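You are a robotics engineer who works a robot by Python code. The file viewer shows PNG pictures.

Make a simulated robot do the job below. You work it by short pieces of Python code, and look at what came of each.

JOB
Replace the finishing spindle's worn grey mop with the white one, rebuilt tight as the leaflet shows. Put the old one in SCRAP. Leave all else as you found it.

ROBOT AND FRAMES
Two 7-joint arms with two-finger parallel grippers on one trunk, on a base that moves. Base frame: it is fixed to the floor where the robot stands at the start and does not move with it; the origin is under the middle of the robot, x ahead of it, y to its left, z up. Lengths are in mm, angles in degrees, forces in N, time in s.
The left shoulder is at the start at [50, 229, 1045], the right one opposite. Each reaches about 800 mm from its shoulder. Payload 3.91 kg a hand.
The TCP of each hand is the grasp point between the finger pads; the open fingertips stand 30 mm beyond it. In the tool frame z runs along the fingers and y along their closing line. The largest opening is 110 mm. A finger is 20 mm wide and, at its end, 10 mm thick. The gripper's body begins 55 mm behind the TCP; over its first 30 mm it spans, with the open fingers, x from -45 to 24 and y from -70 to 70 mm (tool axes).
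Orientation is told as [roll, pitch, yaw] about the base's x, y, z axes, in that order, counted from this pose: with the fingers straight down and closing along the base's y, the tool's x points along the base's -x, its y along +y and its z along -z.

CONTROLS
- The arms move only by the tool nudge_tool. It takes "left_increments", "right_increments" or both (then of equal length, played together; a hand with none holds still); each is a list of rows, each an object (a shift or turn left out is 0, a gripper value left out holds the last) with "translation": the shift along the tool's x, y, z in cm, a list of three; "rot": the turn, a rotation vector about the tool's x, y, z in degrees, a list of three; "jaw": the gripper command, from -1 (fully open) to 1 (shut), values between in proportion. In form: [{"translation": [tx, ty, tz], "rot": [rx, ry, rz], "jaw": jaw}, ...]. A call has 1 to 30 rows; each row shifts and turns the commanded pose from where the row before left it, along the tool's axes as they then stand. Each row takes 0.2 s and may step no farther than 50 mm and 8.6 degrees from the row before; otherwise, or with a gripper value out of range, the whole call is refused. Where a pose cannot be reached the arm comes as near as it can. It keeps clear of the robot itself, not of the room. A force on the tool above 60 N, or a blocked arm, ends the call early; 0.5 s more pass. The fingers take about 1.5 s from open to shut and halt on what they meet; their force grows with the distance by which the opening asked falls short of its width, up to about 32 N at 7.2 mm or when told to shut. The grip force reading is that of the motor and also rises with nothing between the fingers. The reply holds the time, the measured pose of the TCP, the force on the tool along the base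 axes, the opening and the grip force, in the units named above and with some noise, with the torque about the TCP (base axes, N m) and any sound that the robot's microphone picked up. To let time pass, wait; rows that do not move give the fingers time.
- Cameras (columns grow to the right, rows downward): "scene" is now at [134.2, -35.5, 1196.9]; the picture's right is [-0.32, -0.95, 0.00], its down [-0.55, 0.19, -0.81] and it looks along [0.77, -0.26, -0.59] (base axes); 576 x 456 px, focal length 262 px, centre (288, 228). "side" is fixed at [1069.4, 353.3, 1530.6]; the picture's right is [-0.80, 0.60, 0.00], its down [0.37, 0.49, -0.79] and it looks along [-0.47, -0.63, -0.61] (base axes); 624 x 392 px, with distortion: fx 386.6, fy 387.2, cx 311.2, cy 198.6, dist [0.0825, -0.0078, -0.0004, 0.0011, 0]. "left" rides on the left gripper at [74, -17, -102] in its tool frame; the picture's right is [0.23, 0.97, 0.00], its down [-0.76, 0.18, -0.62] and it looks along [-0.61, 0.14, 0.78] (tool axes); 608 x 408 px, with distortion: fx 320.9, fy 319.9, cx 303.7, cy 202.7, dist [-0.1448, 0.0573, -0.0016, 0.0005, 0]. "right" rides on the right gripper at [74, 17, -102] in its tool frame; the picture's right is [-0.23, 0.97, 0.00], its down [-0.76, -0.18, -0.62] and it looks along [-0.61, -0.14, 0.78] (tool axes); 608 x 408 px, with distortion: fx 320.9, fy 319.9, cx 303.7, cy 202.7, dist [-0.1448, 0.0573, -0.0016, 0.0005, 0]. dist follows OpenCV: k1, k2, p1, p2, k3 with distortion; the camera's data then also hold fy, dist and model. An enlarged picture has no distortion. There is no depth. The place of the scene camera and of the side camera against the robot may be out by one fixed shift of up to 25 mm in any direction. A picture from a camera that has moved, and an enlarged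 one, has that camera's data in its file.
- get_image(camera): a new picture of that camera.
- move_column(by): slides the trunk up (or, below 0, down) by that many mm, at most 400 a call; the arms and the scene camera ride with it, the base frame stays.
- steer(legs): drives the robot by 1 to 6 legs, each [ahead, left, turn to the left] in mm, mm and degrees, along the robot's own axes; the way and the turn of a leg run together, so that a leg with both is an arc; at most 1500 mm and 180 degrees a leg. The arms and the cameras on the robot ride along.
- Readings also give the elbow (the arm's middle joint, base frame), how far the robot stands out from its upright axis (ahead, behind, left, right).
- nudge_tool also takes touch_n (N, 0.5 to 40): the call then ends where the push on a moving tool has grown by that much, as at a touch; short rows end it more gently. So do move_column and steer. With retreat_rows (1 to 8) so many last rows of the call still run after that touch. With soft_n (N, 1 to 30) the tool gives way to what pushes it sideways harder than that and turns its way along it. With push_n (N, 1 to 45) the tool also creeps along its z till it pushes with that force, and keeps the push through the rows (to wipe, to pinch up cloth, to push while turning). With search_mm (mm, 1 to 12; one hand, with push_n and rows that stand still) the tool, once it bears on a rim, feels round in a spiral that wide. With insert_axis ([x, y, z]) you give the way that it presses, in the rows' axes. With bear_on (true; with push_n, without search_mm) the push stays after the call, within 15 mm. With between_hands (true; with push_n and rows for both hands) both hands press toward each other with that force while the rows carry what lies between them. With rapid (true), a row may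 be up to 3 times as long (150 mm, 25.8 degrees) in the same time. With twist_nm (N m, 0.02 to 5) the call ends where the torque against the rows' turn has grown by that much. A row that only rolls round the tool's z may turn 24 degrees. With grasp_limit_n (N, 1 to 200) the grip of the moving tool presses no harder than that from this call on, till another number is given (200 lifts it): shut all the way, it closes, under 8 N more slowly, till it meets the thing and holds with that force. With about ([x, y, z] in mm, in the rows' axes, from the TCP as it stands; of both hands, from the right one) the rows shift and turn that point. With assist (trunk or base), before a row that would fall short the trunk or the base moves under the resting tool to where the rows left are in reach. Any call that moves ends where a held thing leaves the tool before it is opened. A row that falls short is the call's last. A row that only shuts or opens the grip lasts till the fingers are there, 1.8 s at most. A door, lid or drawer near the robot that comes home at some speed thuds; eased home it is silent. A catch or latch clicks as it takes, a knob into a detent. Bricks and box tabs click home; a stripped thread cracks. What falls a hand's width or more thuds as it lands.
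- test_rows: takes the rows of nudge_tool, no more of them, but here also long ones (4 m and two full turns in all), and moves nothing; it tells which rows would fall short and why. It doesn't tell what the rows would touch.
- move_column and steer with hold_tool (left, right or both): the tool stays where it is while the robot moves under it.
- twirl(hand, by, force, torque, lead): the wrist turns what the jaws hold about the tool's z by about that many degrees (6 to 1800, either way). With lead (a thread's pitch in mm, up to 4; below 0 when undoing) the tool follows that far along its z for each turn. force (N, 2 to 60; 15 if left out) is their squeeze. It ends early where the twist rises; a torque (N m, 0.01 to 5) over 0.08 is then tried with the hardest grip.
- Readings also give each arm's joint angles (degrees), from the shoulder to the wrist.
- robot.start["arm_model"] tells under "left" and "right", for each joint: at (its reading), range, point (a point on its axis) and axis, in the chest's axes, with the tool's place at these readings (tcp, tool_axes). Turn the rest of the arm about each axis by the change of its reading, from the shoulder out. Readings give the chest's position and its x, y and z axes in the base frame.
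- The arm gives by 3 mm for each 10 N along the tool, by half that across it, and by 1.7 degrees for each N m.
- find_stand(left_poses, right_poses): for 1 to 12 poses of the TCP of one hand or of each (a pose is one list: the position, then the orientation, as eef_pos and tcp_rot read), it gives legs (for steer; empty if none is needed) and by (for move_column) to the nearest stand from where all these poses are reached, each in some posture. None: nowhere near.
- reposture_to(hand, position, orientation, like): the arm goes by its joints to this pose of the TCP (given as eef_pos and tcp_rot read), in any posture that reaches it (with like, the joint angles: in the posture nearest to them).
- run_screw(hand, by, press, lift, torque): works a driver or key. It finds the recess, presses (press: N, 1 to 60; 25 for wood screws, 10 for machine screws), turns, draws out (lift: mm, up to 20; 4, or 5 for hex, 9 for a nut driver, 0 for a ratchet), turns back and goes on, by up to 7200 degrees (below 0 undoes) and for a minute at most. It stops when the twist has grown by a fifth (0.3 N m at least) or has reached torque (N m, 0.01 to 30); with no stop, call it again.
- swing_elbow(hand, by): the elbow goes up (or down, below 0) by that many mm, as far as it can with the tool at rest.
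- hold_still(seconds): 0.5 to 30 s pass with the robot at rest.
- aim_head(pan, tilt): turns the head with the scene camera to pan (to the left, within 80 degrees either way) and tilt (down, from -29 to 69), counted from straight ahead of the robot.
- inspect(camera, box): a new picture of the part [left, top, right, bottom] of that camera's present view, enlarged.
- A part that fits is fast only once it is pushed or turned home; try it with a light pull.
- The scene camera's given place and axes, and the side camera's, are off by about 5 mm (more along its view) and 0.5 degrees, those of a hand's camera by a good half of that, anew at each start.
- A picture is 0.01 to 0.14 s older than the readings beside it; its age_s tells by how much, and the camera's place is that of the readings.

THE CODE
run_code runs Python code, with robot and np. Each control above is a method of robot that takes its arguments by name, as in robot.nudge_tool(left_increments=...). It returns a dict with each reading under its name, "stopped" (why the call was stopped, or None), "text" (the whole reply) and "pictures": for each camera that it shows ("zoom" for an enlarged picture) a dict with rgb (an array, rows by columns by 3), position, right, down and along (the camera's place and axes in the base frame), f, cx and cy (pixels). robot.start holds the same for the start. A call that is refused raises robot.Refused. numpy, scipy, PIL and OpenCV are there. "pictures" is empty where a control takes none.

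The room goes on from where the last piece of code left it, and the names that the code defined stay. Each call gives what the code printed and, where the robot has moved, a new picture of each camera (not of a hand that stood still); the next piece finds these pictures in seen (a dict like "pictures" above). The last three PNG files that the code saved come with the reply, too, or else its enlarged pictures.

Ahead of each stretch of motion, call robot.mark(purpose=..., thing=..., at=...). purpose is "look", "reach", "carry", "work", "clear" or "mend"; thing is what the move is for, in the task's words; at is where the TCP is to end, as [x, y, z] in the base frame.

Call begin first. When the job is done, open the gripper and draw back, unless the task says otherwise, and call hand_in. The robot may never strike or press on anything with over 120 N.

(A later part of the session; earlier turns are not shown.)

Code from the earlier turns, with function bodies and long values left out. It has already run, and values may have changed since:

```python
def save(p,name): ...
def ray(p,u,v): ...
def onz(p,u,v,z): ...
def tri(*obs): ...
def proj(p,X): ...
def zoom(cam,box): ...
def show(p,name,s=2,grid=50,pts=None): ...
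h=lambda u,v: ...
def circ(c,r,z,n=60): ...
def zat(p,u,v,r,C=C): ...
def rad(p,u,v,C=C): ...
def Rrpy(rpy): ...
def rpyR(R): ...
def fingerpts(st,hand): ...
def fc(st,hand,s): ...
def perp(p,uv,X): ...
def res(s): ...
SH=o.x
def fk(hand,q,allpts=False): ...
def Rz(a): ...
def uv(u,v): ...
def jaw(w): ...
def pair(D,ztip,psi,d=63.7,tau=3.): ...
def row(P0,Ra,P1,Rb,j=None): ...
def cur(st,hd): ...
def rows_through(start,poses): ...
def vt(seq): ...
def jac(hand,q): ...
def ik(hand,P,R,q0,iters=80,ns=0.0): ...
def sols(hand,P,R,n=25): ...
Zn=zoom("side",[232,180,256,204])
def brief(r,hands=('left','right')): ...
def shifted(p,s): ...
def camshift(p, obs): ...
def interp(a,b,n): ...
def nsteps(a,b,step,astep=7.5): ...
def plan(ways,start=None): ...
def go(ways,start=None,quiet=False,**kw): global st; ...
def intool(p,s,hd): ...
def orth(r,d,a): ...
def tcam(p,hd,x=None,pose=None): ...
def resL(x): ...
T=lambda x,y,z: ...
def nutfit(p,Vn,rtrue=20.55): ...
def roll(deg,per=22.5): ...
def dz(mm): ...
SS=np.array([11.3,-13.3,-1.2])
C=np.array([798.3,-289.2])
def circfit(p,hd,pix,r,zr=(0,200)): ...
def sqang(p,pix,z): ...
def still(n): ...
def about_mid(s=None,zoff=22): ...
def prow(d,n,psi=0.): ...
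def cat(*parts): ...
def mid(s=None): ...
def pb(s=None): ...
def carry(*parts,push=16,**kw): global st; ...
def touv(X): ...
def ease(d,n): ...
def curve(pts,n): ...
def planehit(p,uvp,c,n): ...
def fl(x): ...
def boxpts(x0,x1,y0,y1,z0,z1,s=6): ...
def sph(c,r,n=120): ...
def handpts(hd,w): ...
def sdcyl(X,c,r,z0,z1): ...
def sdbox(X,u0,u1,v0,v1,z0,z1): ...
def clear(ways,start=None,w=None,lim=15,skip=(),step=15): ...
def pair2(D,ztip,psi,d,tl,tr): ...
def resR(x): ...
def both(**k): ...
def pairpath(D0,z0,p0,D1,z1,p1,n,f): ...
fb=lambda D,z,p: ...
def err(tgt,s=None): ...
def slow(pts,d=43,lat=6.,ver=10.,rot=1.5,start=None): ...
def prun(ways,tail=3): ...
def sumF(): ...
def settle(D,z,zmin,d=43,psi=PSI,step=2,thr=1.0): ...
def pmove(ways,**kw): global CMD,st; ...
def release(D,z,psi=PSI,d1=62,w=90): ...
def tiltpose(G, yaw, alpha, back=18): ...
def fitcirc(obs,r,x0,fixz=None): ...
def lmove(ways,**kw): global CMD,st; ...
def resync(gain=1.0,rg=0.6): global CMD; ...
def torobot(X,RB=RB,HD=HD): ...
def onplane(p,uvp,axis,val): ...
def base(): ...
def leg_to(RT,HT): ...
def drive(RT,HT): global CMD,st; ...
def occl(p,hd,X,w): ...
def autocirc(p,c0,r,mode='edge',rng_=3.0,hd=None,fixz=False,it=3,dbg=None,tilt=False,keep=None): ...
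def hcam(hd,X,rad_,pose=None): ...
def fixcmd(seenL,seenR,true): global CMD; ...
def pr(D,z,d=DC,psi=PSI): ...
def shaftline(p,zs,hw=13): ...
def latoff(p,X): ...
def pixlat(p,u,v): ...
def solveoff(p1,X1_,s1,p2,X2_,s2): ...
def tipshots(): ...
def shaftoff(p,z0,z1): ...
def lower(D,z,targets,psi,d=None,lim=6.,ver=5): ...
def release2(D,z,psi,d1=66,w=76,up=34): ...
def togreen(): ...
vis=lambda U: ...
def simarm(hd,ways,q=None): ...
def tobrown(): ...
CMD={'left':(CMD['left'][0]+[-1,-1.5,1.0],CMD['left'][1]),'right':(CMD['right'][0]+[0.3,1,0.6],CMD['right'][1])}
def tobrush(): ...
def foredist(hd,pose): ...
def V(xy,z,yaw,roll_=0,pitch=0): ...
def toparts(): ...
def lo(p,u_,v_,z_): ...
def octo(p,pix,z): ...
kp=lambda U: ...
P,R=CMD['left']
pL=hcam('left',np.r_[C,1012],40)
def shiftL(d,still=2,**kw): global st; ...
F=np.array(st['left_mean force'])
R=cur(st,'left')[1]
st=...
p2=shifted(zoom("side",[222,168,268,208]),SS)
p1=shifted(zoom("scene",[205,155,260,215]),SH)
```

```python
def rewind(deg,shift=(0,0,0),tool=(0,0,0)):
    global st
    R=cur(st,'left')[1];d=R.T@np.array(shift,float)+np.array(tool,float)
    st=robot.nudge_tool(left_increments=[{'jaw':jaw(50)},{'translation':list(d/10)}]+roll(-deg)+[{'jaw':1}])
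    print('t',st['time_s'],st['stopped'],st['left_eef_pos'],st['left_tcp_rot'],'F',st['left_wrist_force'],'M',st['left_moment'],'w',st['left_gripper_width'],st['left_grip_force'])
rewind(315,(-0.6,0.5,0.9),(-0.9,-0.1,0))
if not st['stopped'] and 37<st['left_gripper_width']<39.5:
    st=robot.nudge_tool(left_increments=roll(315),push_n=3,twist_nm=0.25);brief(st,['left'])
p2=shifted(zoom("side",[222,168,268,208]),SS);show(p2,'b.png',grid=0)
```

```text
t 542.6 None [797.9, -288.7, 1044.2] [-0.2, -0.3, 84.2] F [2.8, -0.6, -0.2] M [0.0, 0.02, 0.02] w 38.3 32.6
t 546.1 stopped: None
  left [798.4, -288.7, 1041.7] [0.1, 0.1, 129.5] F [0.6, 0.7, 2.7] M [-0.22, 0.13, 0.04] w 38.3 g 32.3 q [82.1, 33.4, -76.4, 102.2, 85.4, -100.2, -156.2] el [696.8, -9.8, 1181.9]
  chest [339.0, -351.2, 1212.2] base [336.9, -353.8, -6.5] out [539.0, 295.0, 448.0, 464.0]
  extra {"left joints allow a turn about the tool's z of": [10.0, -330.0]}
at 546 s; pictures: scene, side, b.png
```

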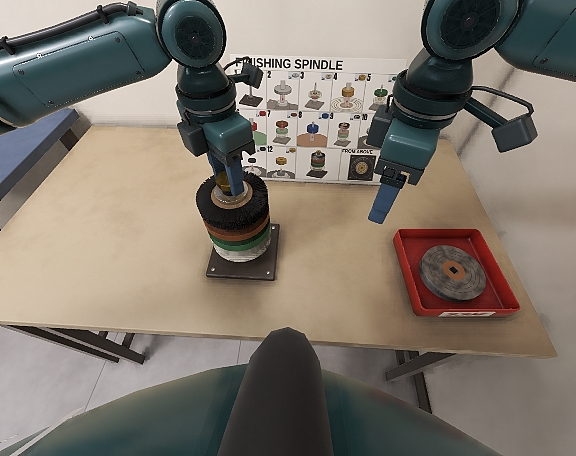

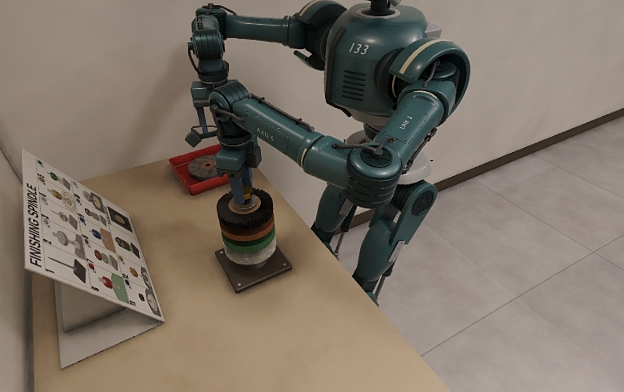

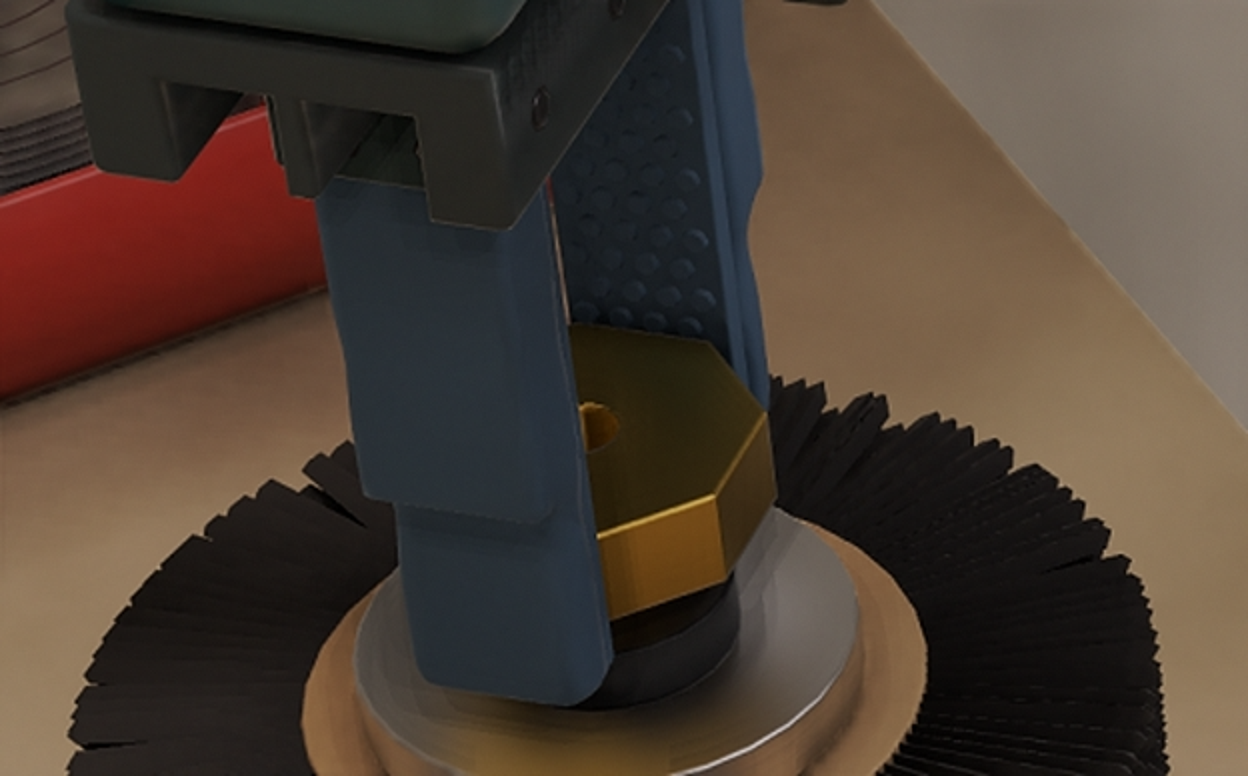

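```python
def nutz(p,u_,v_):
    zs=np.arange(1015,1040,0.05);d=[abs(np.linalg.norm(onz(p,*h(u_,v_),z_)[:2]-C)-20.4) for z_ in zs];return round(float(zs[int(np.argmin(d))]),2)
print([nutz(p2,*q_) for q_ in[(712,479),(713,487),(715,495)]])
rewind(315,(0.3,0.1,0.7))
if not st['stopped'] and 37<st['left_gripper_width']<39.5:
    st=robot.nudge_tool(left_increments=roll(315,18),push_n=3,twist_nm=0.25);brief(st,['left'])
p2=shifted(zoom("side",[222,168,268,208]),SS);show(p2,'b.png',grid=0)
```

```text
[1030.2, 1029.1, 1027.9]
t 550.5 None [797.5, -289.6, 1041.5] [-0.4, -0.3, 84.5] F [4.1, -0.5, -0.8] M [0.01, 0.15, 0.0] w 38.4 32.4
t 554.6 stopped: None
  left [798.5, -288.7, 1039.5] [0.1, 0.2, 129.6] F [2.3, 1.2, 1.5] M [-0.28, 0.0, 0.02] w 38.3 g 32.6 q [82.3, 33.5, -76.7, 102.2, 85.5, -100.0, -156.0] el [700.0, -7.9, 1178.2]
  chest [338.6, -353.6, 1210.4] base [336.9, -353.8, -6.5] out [540.0, 295.0, 448.0, 464.0]
  extra {"left joints allow a turn about the tool's z of": [10.0, -330.0]}
at 555 s; pictures: scene, side, b.png
```

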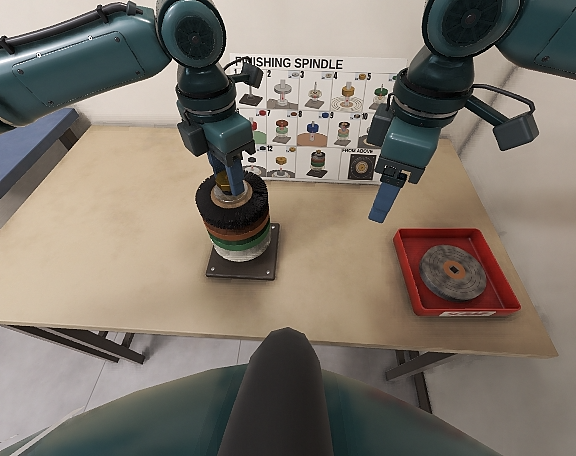

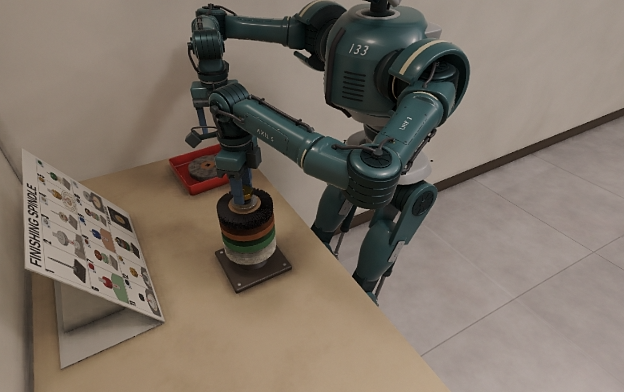

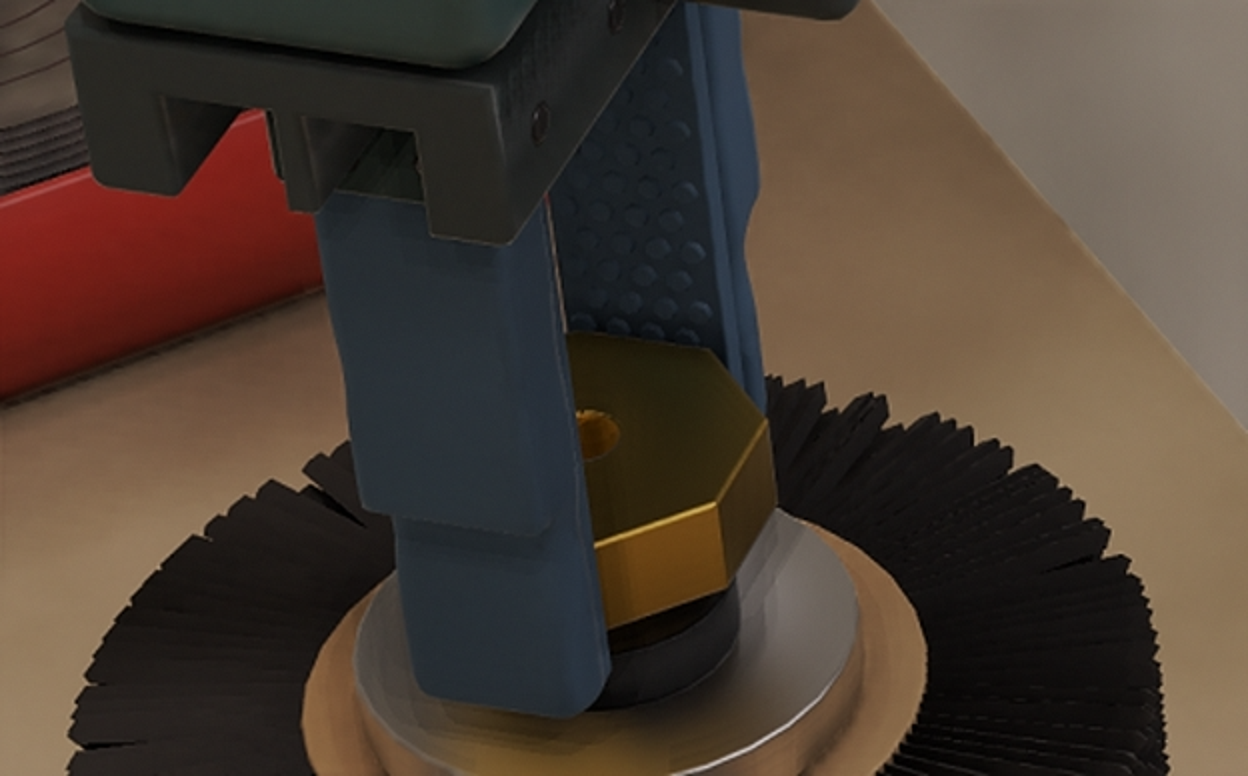

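```python
print(nutz(p2,716,502))
rewind(315,(0.7,0.2,1.2))
if not st['stopped'] and 37<st['left_gripper_width']<39.5:
    st=robot.nudge_tool(left_increments=roll(315,10.5),push_n=3,twist_nm=0.25);brief(st,['left'])
p2=shifted(zoom("side",[222,168,268,208]),SS);show(p2,'b.png',grid=0)
```

```text
1026.9
t 559.6 None [798.3, -288.7, 1039.1] [-0.5, -0.2, 84.2] F [0.0, 0.2, 0.5] M [0.0, -0.04, 0.0] w 38.3 31.2
t 566.0 stopped: None
  left [798.3, -289.0, 1039.2] [0.0, 0.1, 129.4] F [0.6, 0.6, 0.6] M [-0.02, -0.04, 0.05] w 38.3 g 31.9 q [82.4, 33.5, -77.0, 102.2, 85.5, -99.8, -156.2] el [700.8, -8.4, 1179.4]
  chest [338.4, -353.7, 1210.1] base [336.9, -353.8, -6.5] out [539.0, 295.0, 448.0, 464.0]
  extra {"left joints allow a turn about the tool's z of": [10.0, -330.0]}
at 566 s; pictures: scene, side, b.png
```

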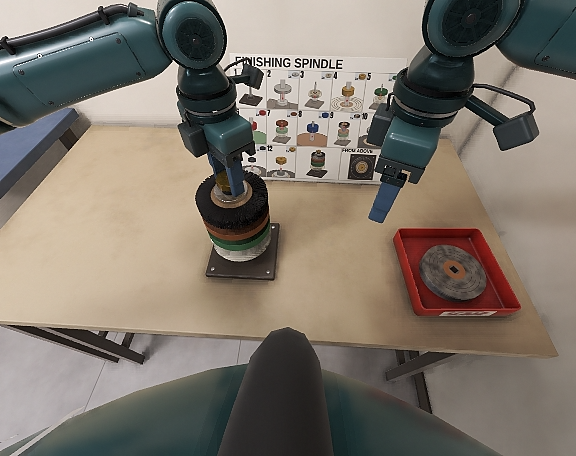

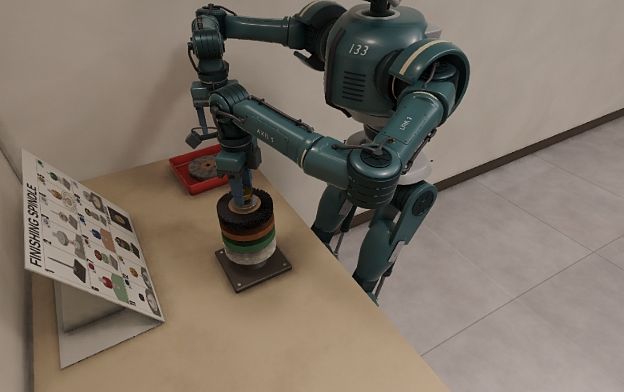

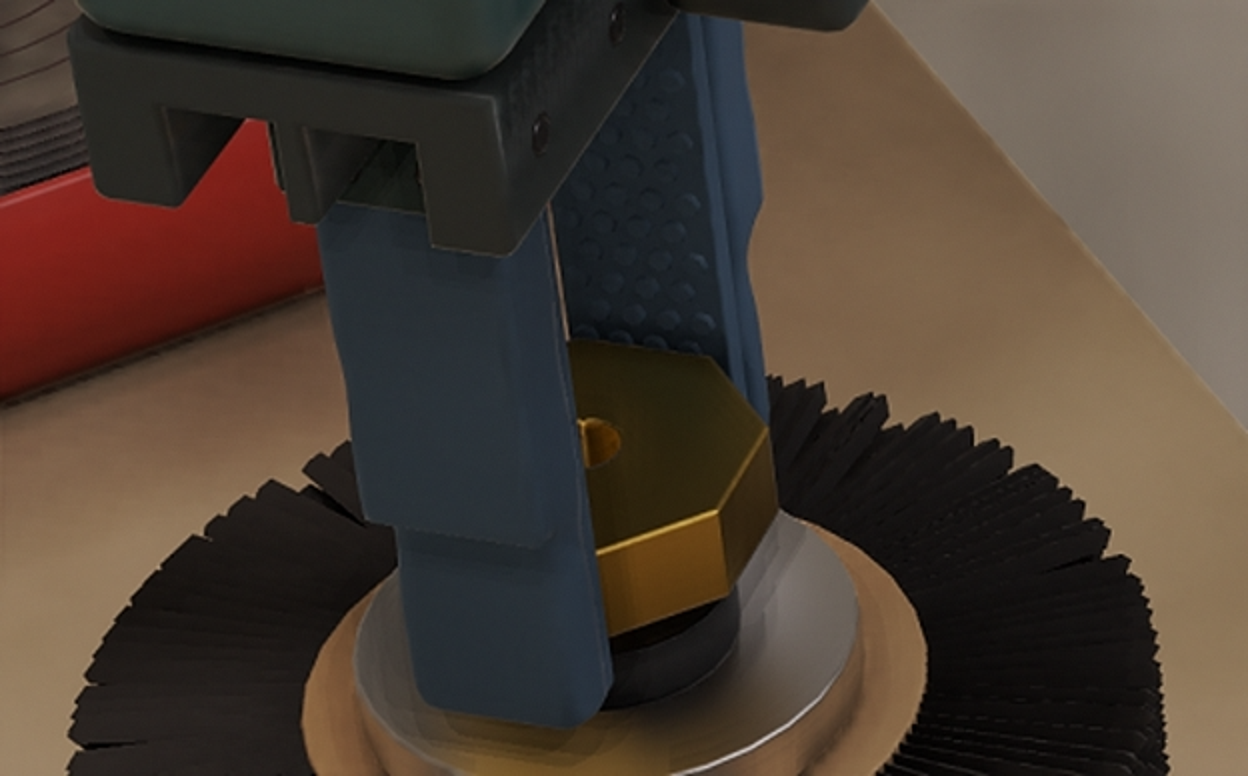

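```python
print(nutz(p2,718,510))
rewind(315,(0.1,0.1,1.0))
if not st['stopped'] and 37<st['left_gripper_width']<39.5:
    st=robot.nudge_tool(left_increments=roll(180,7.5),push_n=3,twist_nm=0.25);brief(st,['left'])
p2=shifted(zoom("side",[222,168,268,208]),SS);show(p2,'b.png',grid=0)
```

```text
1025.7
t 570.6 None [798.3, -289.3, 1039.5] [-0.3, -0.2, 84.2] F [3.7, -0.9, 0.0] M [0.05, -0.01, 0.04] w 38.3 31.8
t 577.7 stopped: None
  left [798.4, -288.8, 1038.8] [0.1, 0.0, -95.0] F [3.5, 0.5, 2.8] M [-0.08, 0.32, 0.21] w 38.3 g 32.7 q [82.1, 33.4, -76.3, 102.2, 85.4, -100.4, -20.7] el [699.8, -10.6, 1173.8]
  chest [338.7, -353.0, 1207.8] base [336.9, -353.9, -6.5] out [506.0, 295.0, 448.0, 464.0]
  extra {"left joints allow a turn about the tool's z of": [150.0, -190.0]}
at 578 s; pictures: scene, left, side, b.png
```

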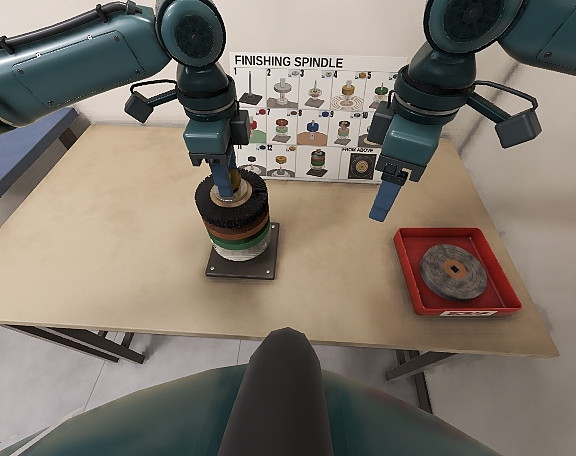

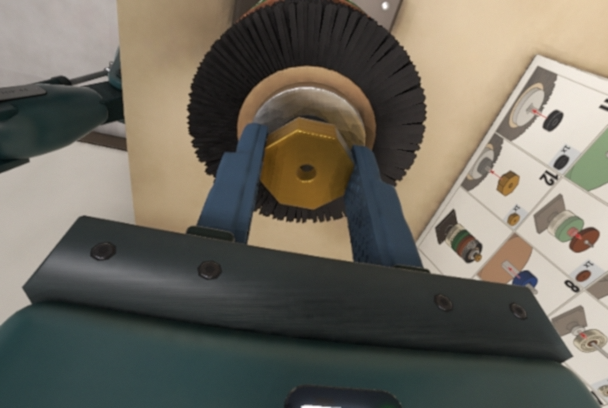

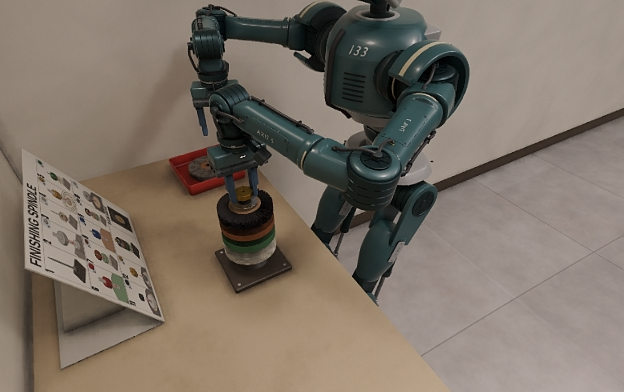

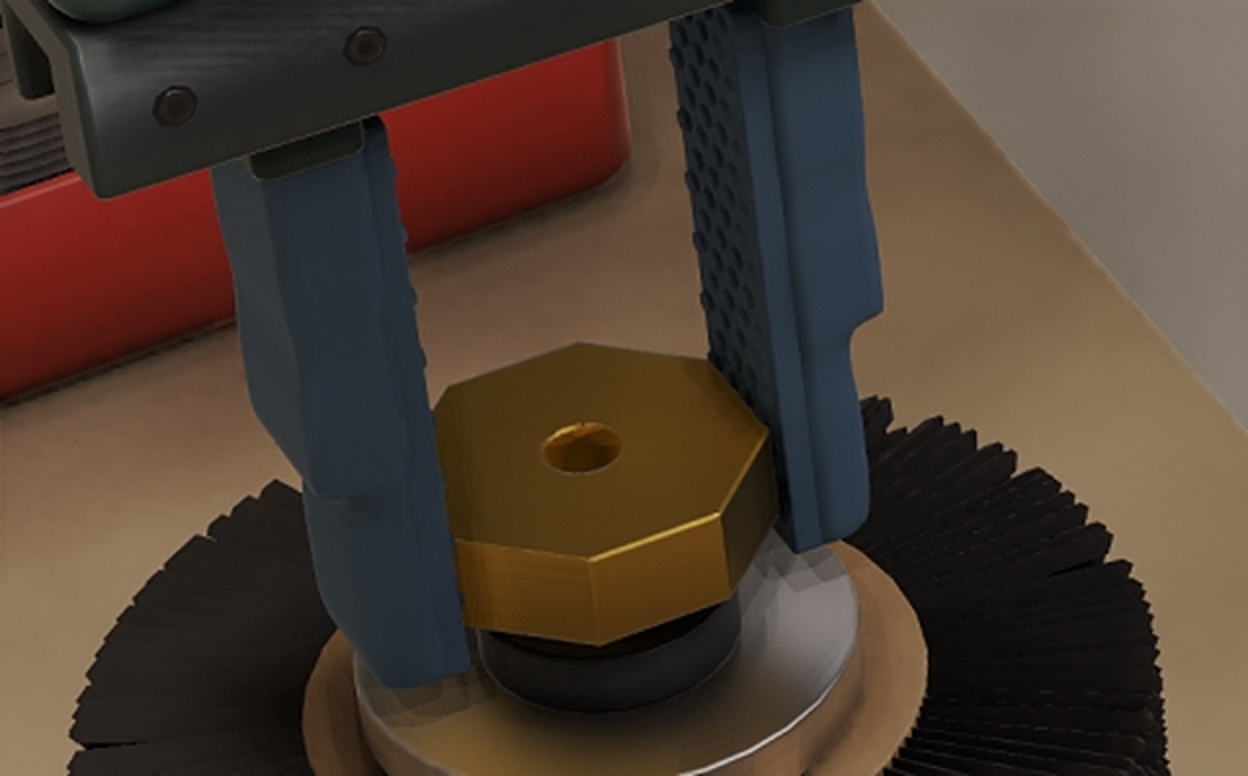

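```python
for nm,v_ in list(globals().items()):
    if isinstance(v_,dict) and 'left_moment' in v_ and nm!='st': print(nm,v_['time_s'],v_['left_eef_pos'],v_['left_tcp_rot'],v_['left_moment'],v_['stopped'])
for nm in('A1','A2','A3','B1','B2','B3','B4','B5','B6','B7','Zn','Za'):
    v_=globals()[nm]
    if isinstance(v_,dict) and 'rgb' in v_: print(nm,v_['rgb'].shape,np.round(v_['position']),round(v_['f']))
R=cur(st,'left')[1]
st=robot.nudge_tool(left_increments=[{'translation':list(R.T@np.array([0.06,0.0,0]))}]+roll(30,3.75)+[{},{}],twist_nm=0.35);brief(st,['left'])
```

```text
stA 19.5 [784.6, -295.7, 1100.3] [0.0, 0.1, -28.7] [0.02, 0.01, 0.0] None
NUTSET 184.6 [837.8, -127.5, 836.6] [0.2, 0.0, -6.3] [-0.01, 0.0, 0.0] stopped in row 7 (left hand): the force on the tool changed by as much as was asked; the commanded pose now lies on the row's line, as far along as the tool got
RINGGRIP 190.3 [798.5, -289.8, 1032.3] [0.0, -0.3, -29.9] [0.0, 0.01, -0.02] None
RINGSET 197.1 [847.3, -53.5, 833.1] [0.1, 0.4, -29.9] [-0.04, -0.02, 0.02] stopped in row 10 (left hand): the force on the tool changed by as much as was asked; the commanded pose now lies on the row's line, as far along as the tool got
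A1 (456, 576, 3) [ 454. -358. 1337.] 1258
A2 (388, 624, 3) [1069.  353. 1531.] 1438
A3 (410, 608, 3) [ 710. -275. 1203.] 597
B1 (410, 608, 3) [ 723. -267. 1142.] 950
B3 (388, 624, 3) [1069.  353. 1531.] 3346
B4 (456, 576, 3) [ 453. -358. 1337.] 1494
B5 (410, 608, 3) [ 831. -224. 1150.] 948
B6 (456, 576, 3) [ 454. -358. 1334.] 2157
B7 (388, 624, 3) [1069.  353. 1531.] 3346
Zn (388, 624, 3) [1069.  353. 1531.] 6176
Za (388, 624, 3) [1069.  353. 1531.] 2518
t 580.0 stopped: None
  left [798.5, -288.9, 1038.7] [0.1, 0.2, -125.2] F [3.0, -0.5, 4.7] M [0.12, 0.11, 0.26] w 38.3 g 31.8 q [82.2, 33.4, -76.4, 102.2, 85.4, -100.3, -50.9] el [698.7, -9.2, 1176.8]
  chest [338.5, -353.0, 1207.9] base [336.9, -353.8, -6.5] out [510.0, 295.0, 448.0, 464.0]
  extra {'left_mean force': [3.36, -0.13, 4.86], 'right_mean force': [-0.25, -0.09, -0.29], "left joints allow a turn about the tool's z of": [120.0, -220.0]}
at 580 s; pictures: scene, left, side
```

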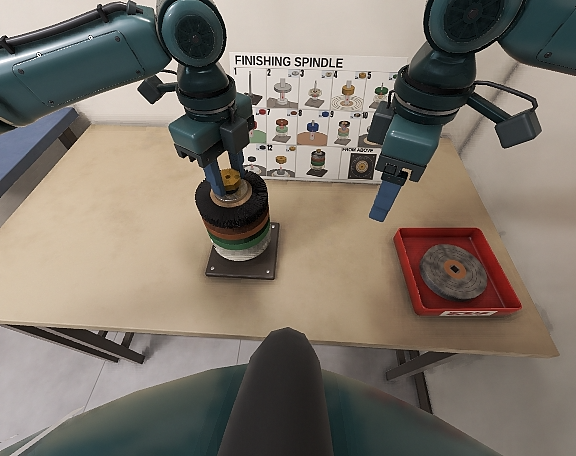

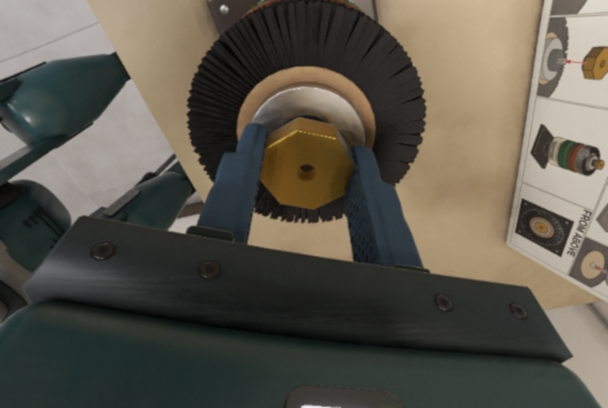

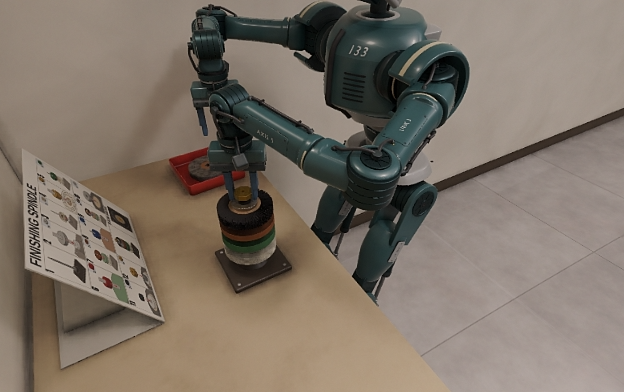

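```python
Z0=shifted(Zn,SS)
full=shifted(robot.get_image(camera='side')['pictures']['side'],SS)
def sidebox(p):
    cs=[ray(p,u_,v_) for u_,v_ in[(0,p['cy']),(p['rgb'].shape[1]-1,p['cy']),(p['cx'],0),(p['cx'],p['rgb'].shape[0]-1)]]
    q=proj(full,np.array([o+800*d for o,d in cs]));return [q[0,0],q[2,1],q[1,0],q[3,1]]
bx=sidebox(Z0);print(bx)
Z1=shifted(zoom('side',bx),SS)
ref=lambda p:proj(p,np.array([[*C,1025.8],[*C,1019.5],[*C,1008],[*C,1000]]))
show(Z0,'a.png',grid=0,pts=ref(Z0));show(Z1,'b.png',grid=0,pts=ref(Z1));print(ref(Z0),ref(Z1))
```

```text
[np.float64(224.27688501235377), np.float64(179.81267856332835), np.float64(263.52626286588145), np.float64(204.08248803395765)]
[[293.35877591 177.06196233]
 [298.35511829 213.95988842]
 [307.35830338 280.44829783]
 [313.5337826  326.05413471]] [[294.65877591 177.66196233]
 [299.65511829 214.55988842]
 [308.65830338 281.04829783]
 [314.8337826  326.65413471]]
at 580 s; pictures: a.png, b.png
```

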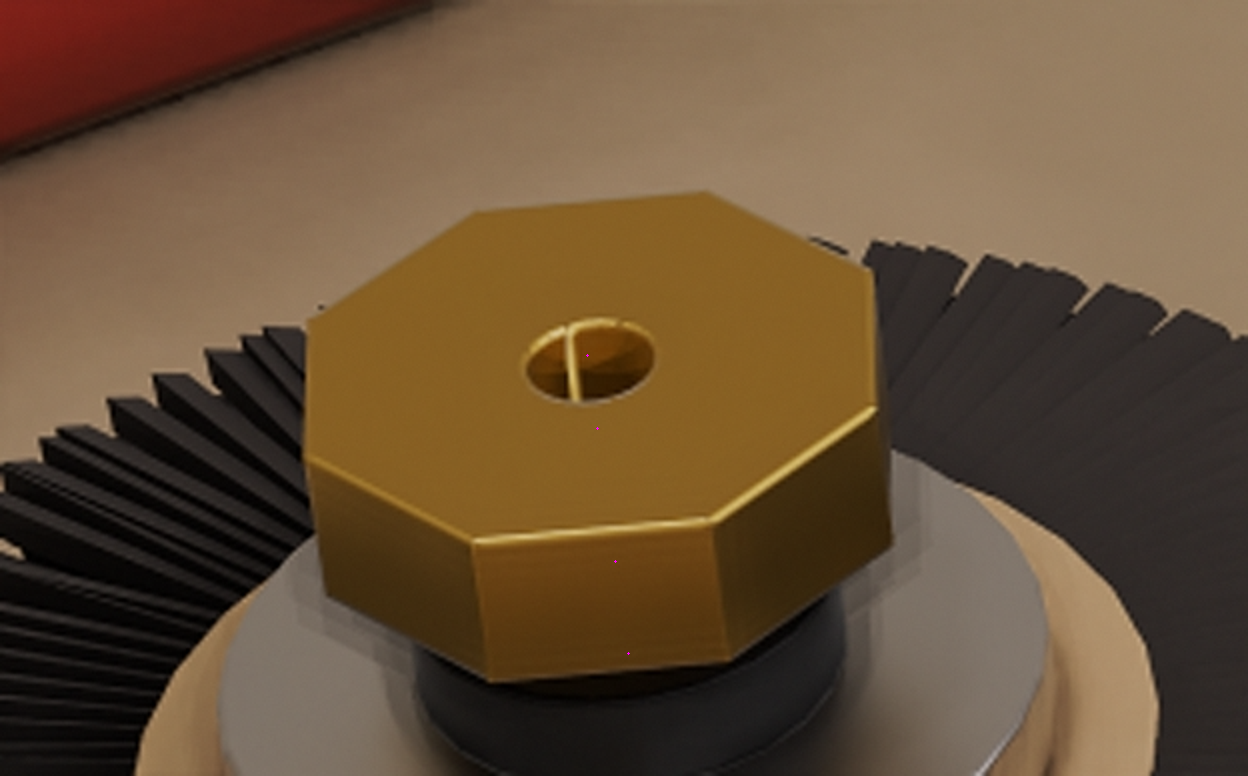

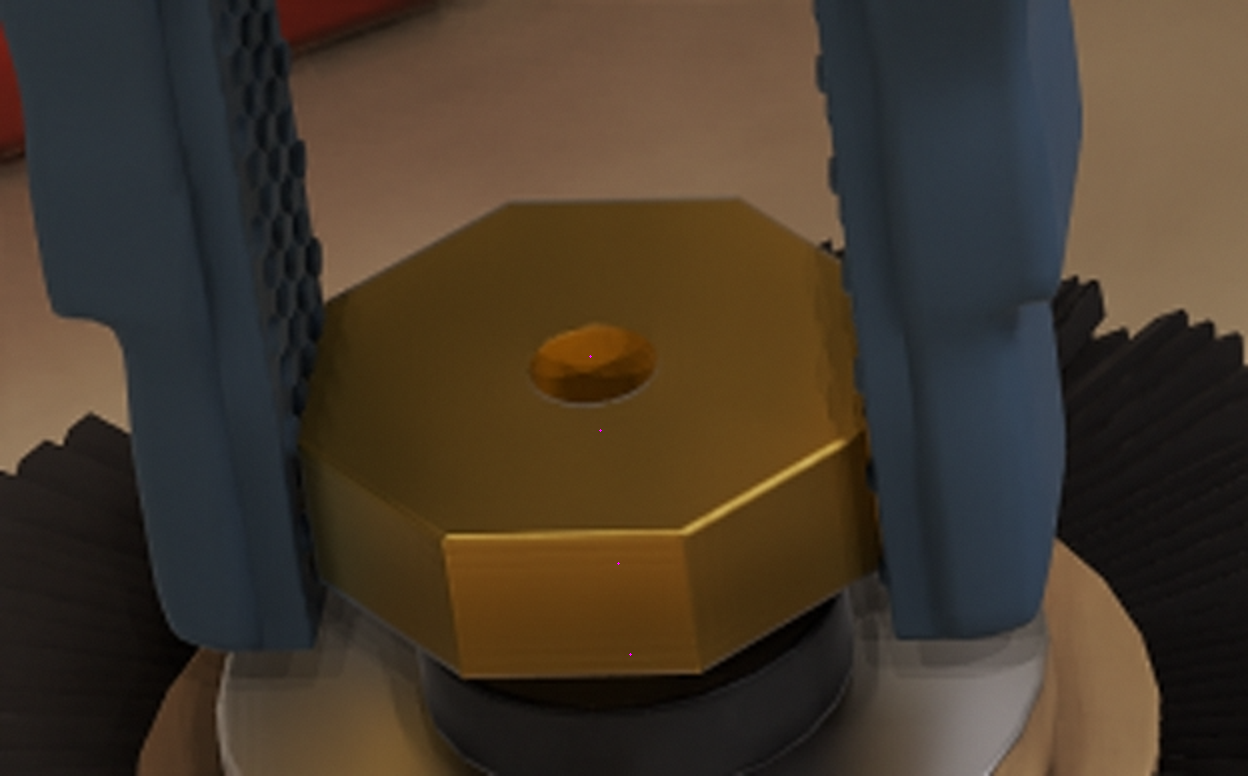

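```python
st=robot.nudge_tool(left_increments=roll(90,4.5)+[{},{}],twist_nm=0.25);brief(st,['left'])
Z1=shifted(zoom('side',bx),SS);show(Z1,'b.png',grid=0,pts=ref(Z1))
p2=shifted(zoom("side",[205,180,290,275]),SS);show(p2,'a.png',grid=0)
```

```text
t 587.2 stopped: stopped in row 16 (left hand): the torque grew by the amount asked; the commanded pose is now the measured one
  left [797.4, -289.0, 1037.7] [0.1, 0.3, 165.4] F [0.7, 0.0, 0.5] M [0.02, -0.07, -0.3] w 38.3 g 31.9 q [83.0, 33.7, -78.4, 102.3, 85.7, -98.5, -120.3] el [700.0, -7.8, 1185.3]
  chest [338.4, -355.5, 1213.9] base [336.9, -353.9, -6.5] out [550.0, 295.0, 448.0, 464.0]
  extra {"left joints allow a turn about the tool's z of": [50.0, -290.0], 'stopped in row 16 (left hand)': 'the torque grew by the amount asked; the commanded pose is now the measured one'}
at 587 s; pictures: scene, left, side, b.png, a.png
```

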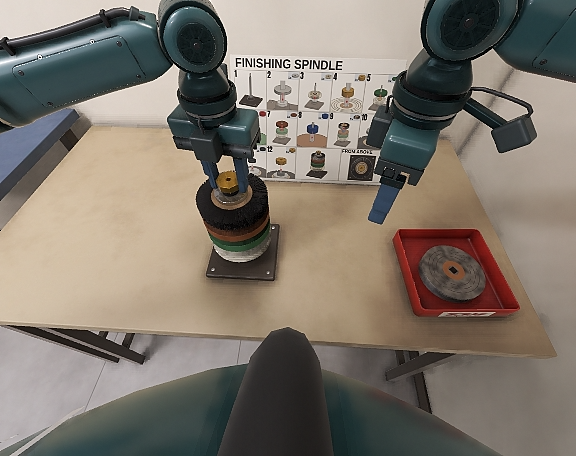

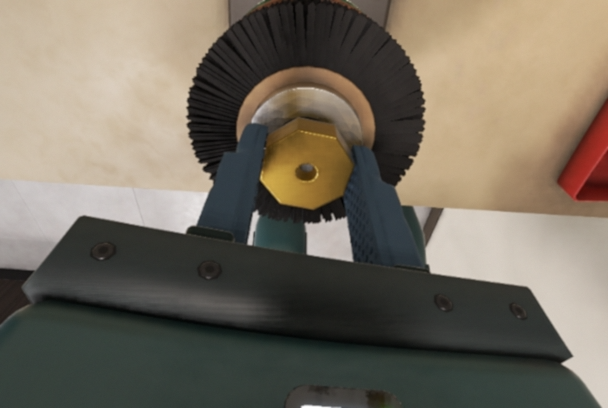

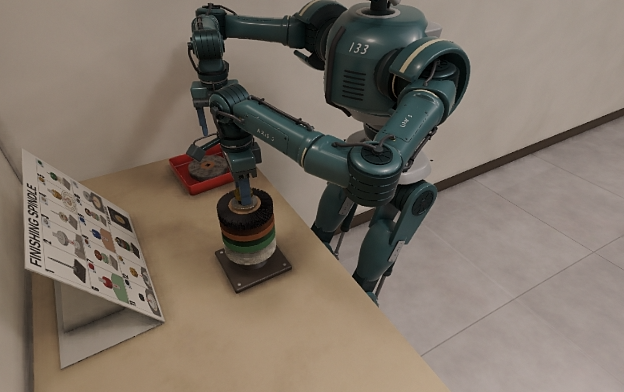

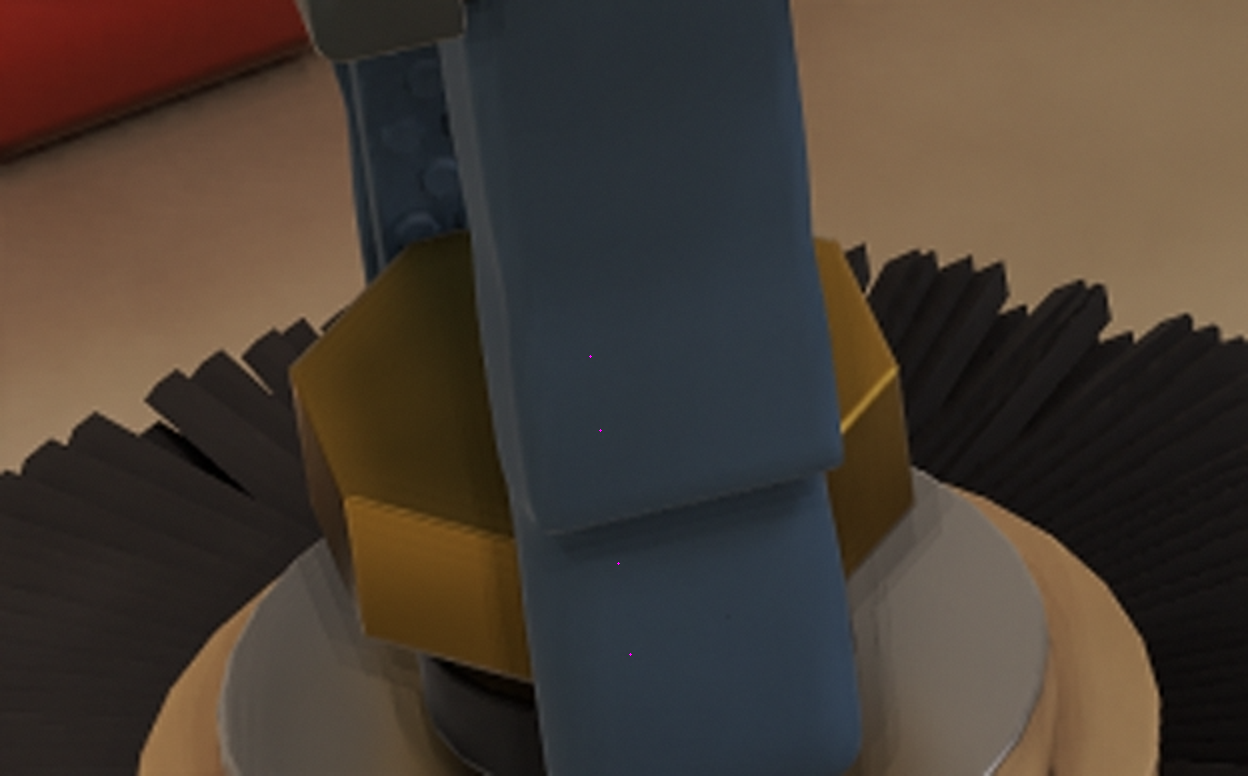

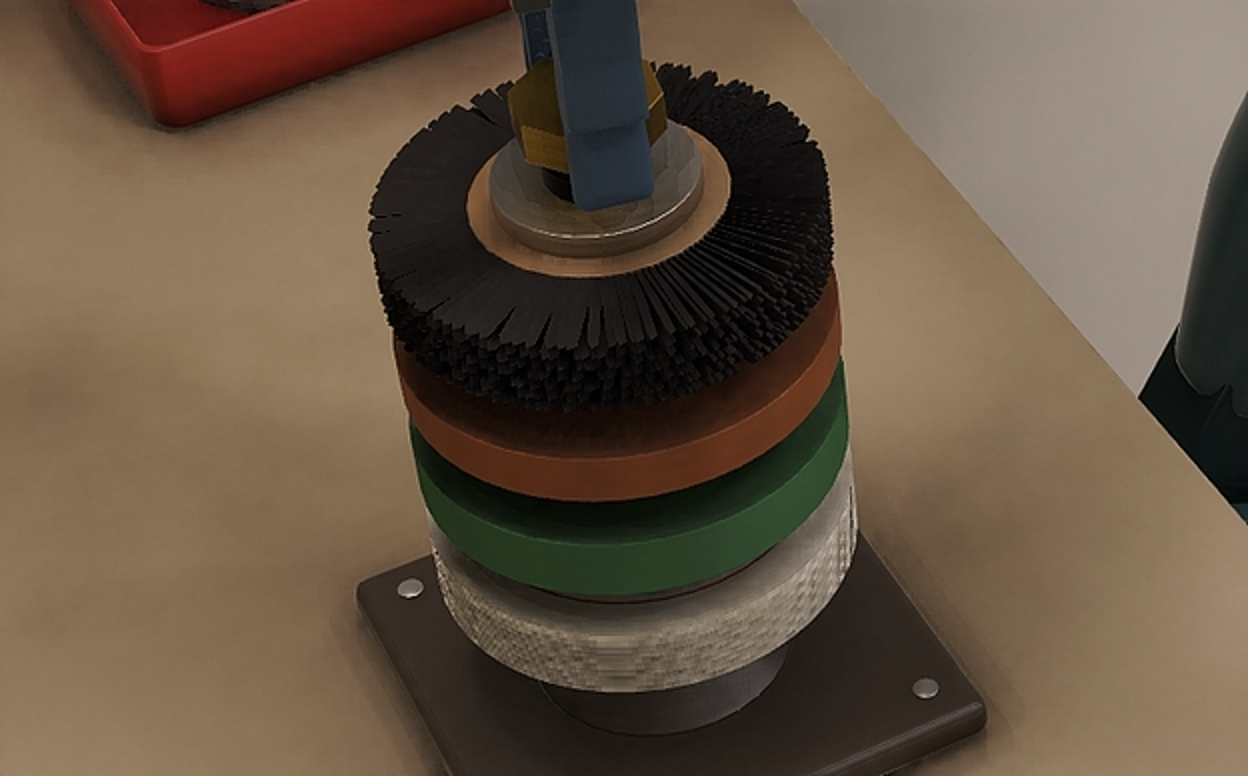

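```python
st=robot.nudge_tool(left_increments=roll(4,1)+[{},{}]);brief(st,['left'])
```

```text
t 588.4 stopped: None
  left [797.4, -289.0, 1037.6] [0.0, 0.2, 163.0] F [1.5, -3.3, 0.2] M [0.17, -0.05, 0.53] w 38.3 g 31.5 q [82.9, 33.8, -78.4, 102.4, 85.7, -98.5, -122.8] el [700.0, -7.8, 1185.3]
  chest [338.4, -355.9, 1214.0] base [336.9, -353.9, -6.5] out [550.0, 295.0, 449.0, 465.0]
  extra {'left_mean force': [0.46, -2.25, 0.27], 'right_mean force': [-0.03, -0.43, 0.14], "left joints allow a turn about the tool's z of": [40.0, -300.0]}
at 588 s; pictures: scene, side
```

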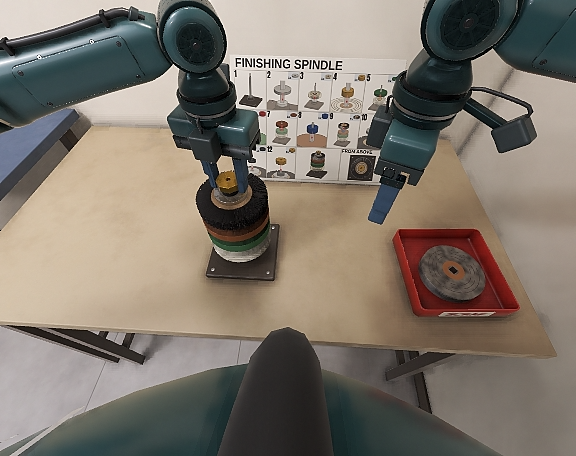

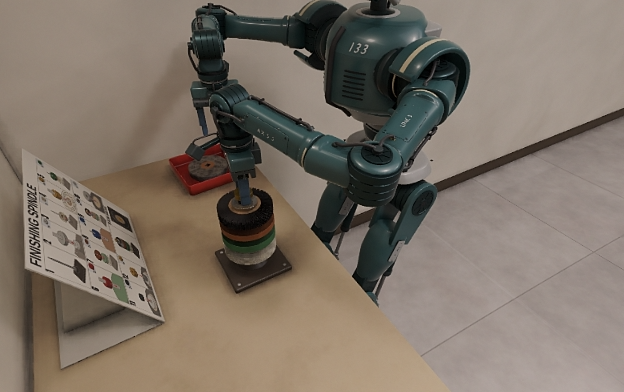

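```python
CMD['left']=cur(st,'left');P,R=CMD['left']
ways=[{'left':(P,R),'n':2,'w':{'left':66}},{'left':(P+[0,0,10],R),'n':1},{'left':(P+[0,2,45],R),'n':2},{'left':V(uv(-25,80),1095,-180),'n':3},{'left':V(uv(-70,215),1085,-140),'n':5}]
robot.mark(purpose="clear",thing="brass nut",at=list(ways[-1]['left'][0]))
lmove(ways)
a=zoom("scene",[180,150,300,290]);show(a,'a.png',grid=0)
b=zoom("scene",[225,50,410,195]);show(b,'b.png',grid=0)
c=zoom("side",[160,145,310,300]);show(c,'c.png',grid=0)
```

```text
t 591.9 stopped: None
  left [754.3, -68.6, 1084.8] [0.2, -0.3, -140.8] F [-0.8, -0.1, 1.0] M [-0.01, 0.01, -0.03] w 66.6 g 0.1 q [87.6, 74.2, -75.5, 117.6, 95.4, -100.8, -90.3] el [552.1, 145.7, 1216.2]
  chest [338.7, -353.3, 1215.5] base [336.9, -353.8, -6.5] out [467.0, 295.0, 587.0, 464.0]
  extra {"left joints allow a turn about the tool's z of": [80.0, -260.0]}
at 592 s; pictures: scene, left, side, a.png, b.png, c.png
```

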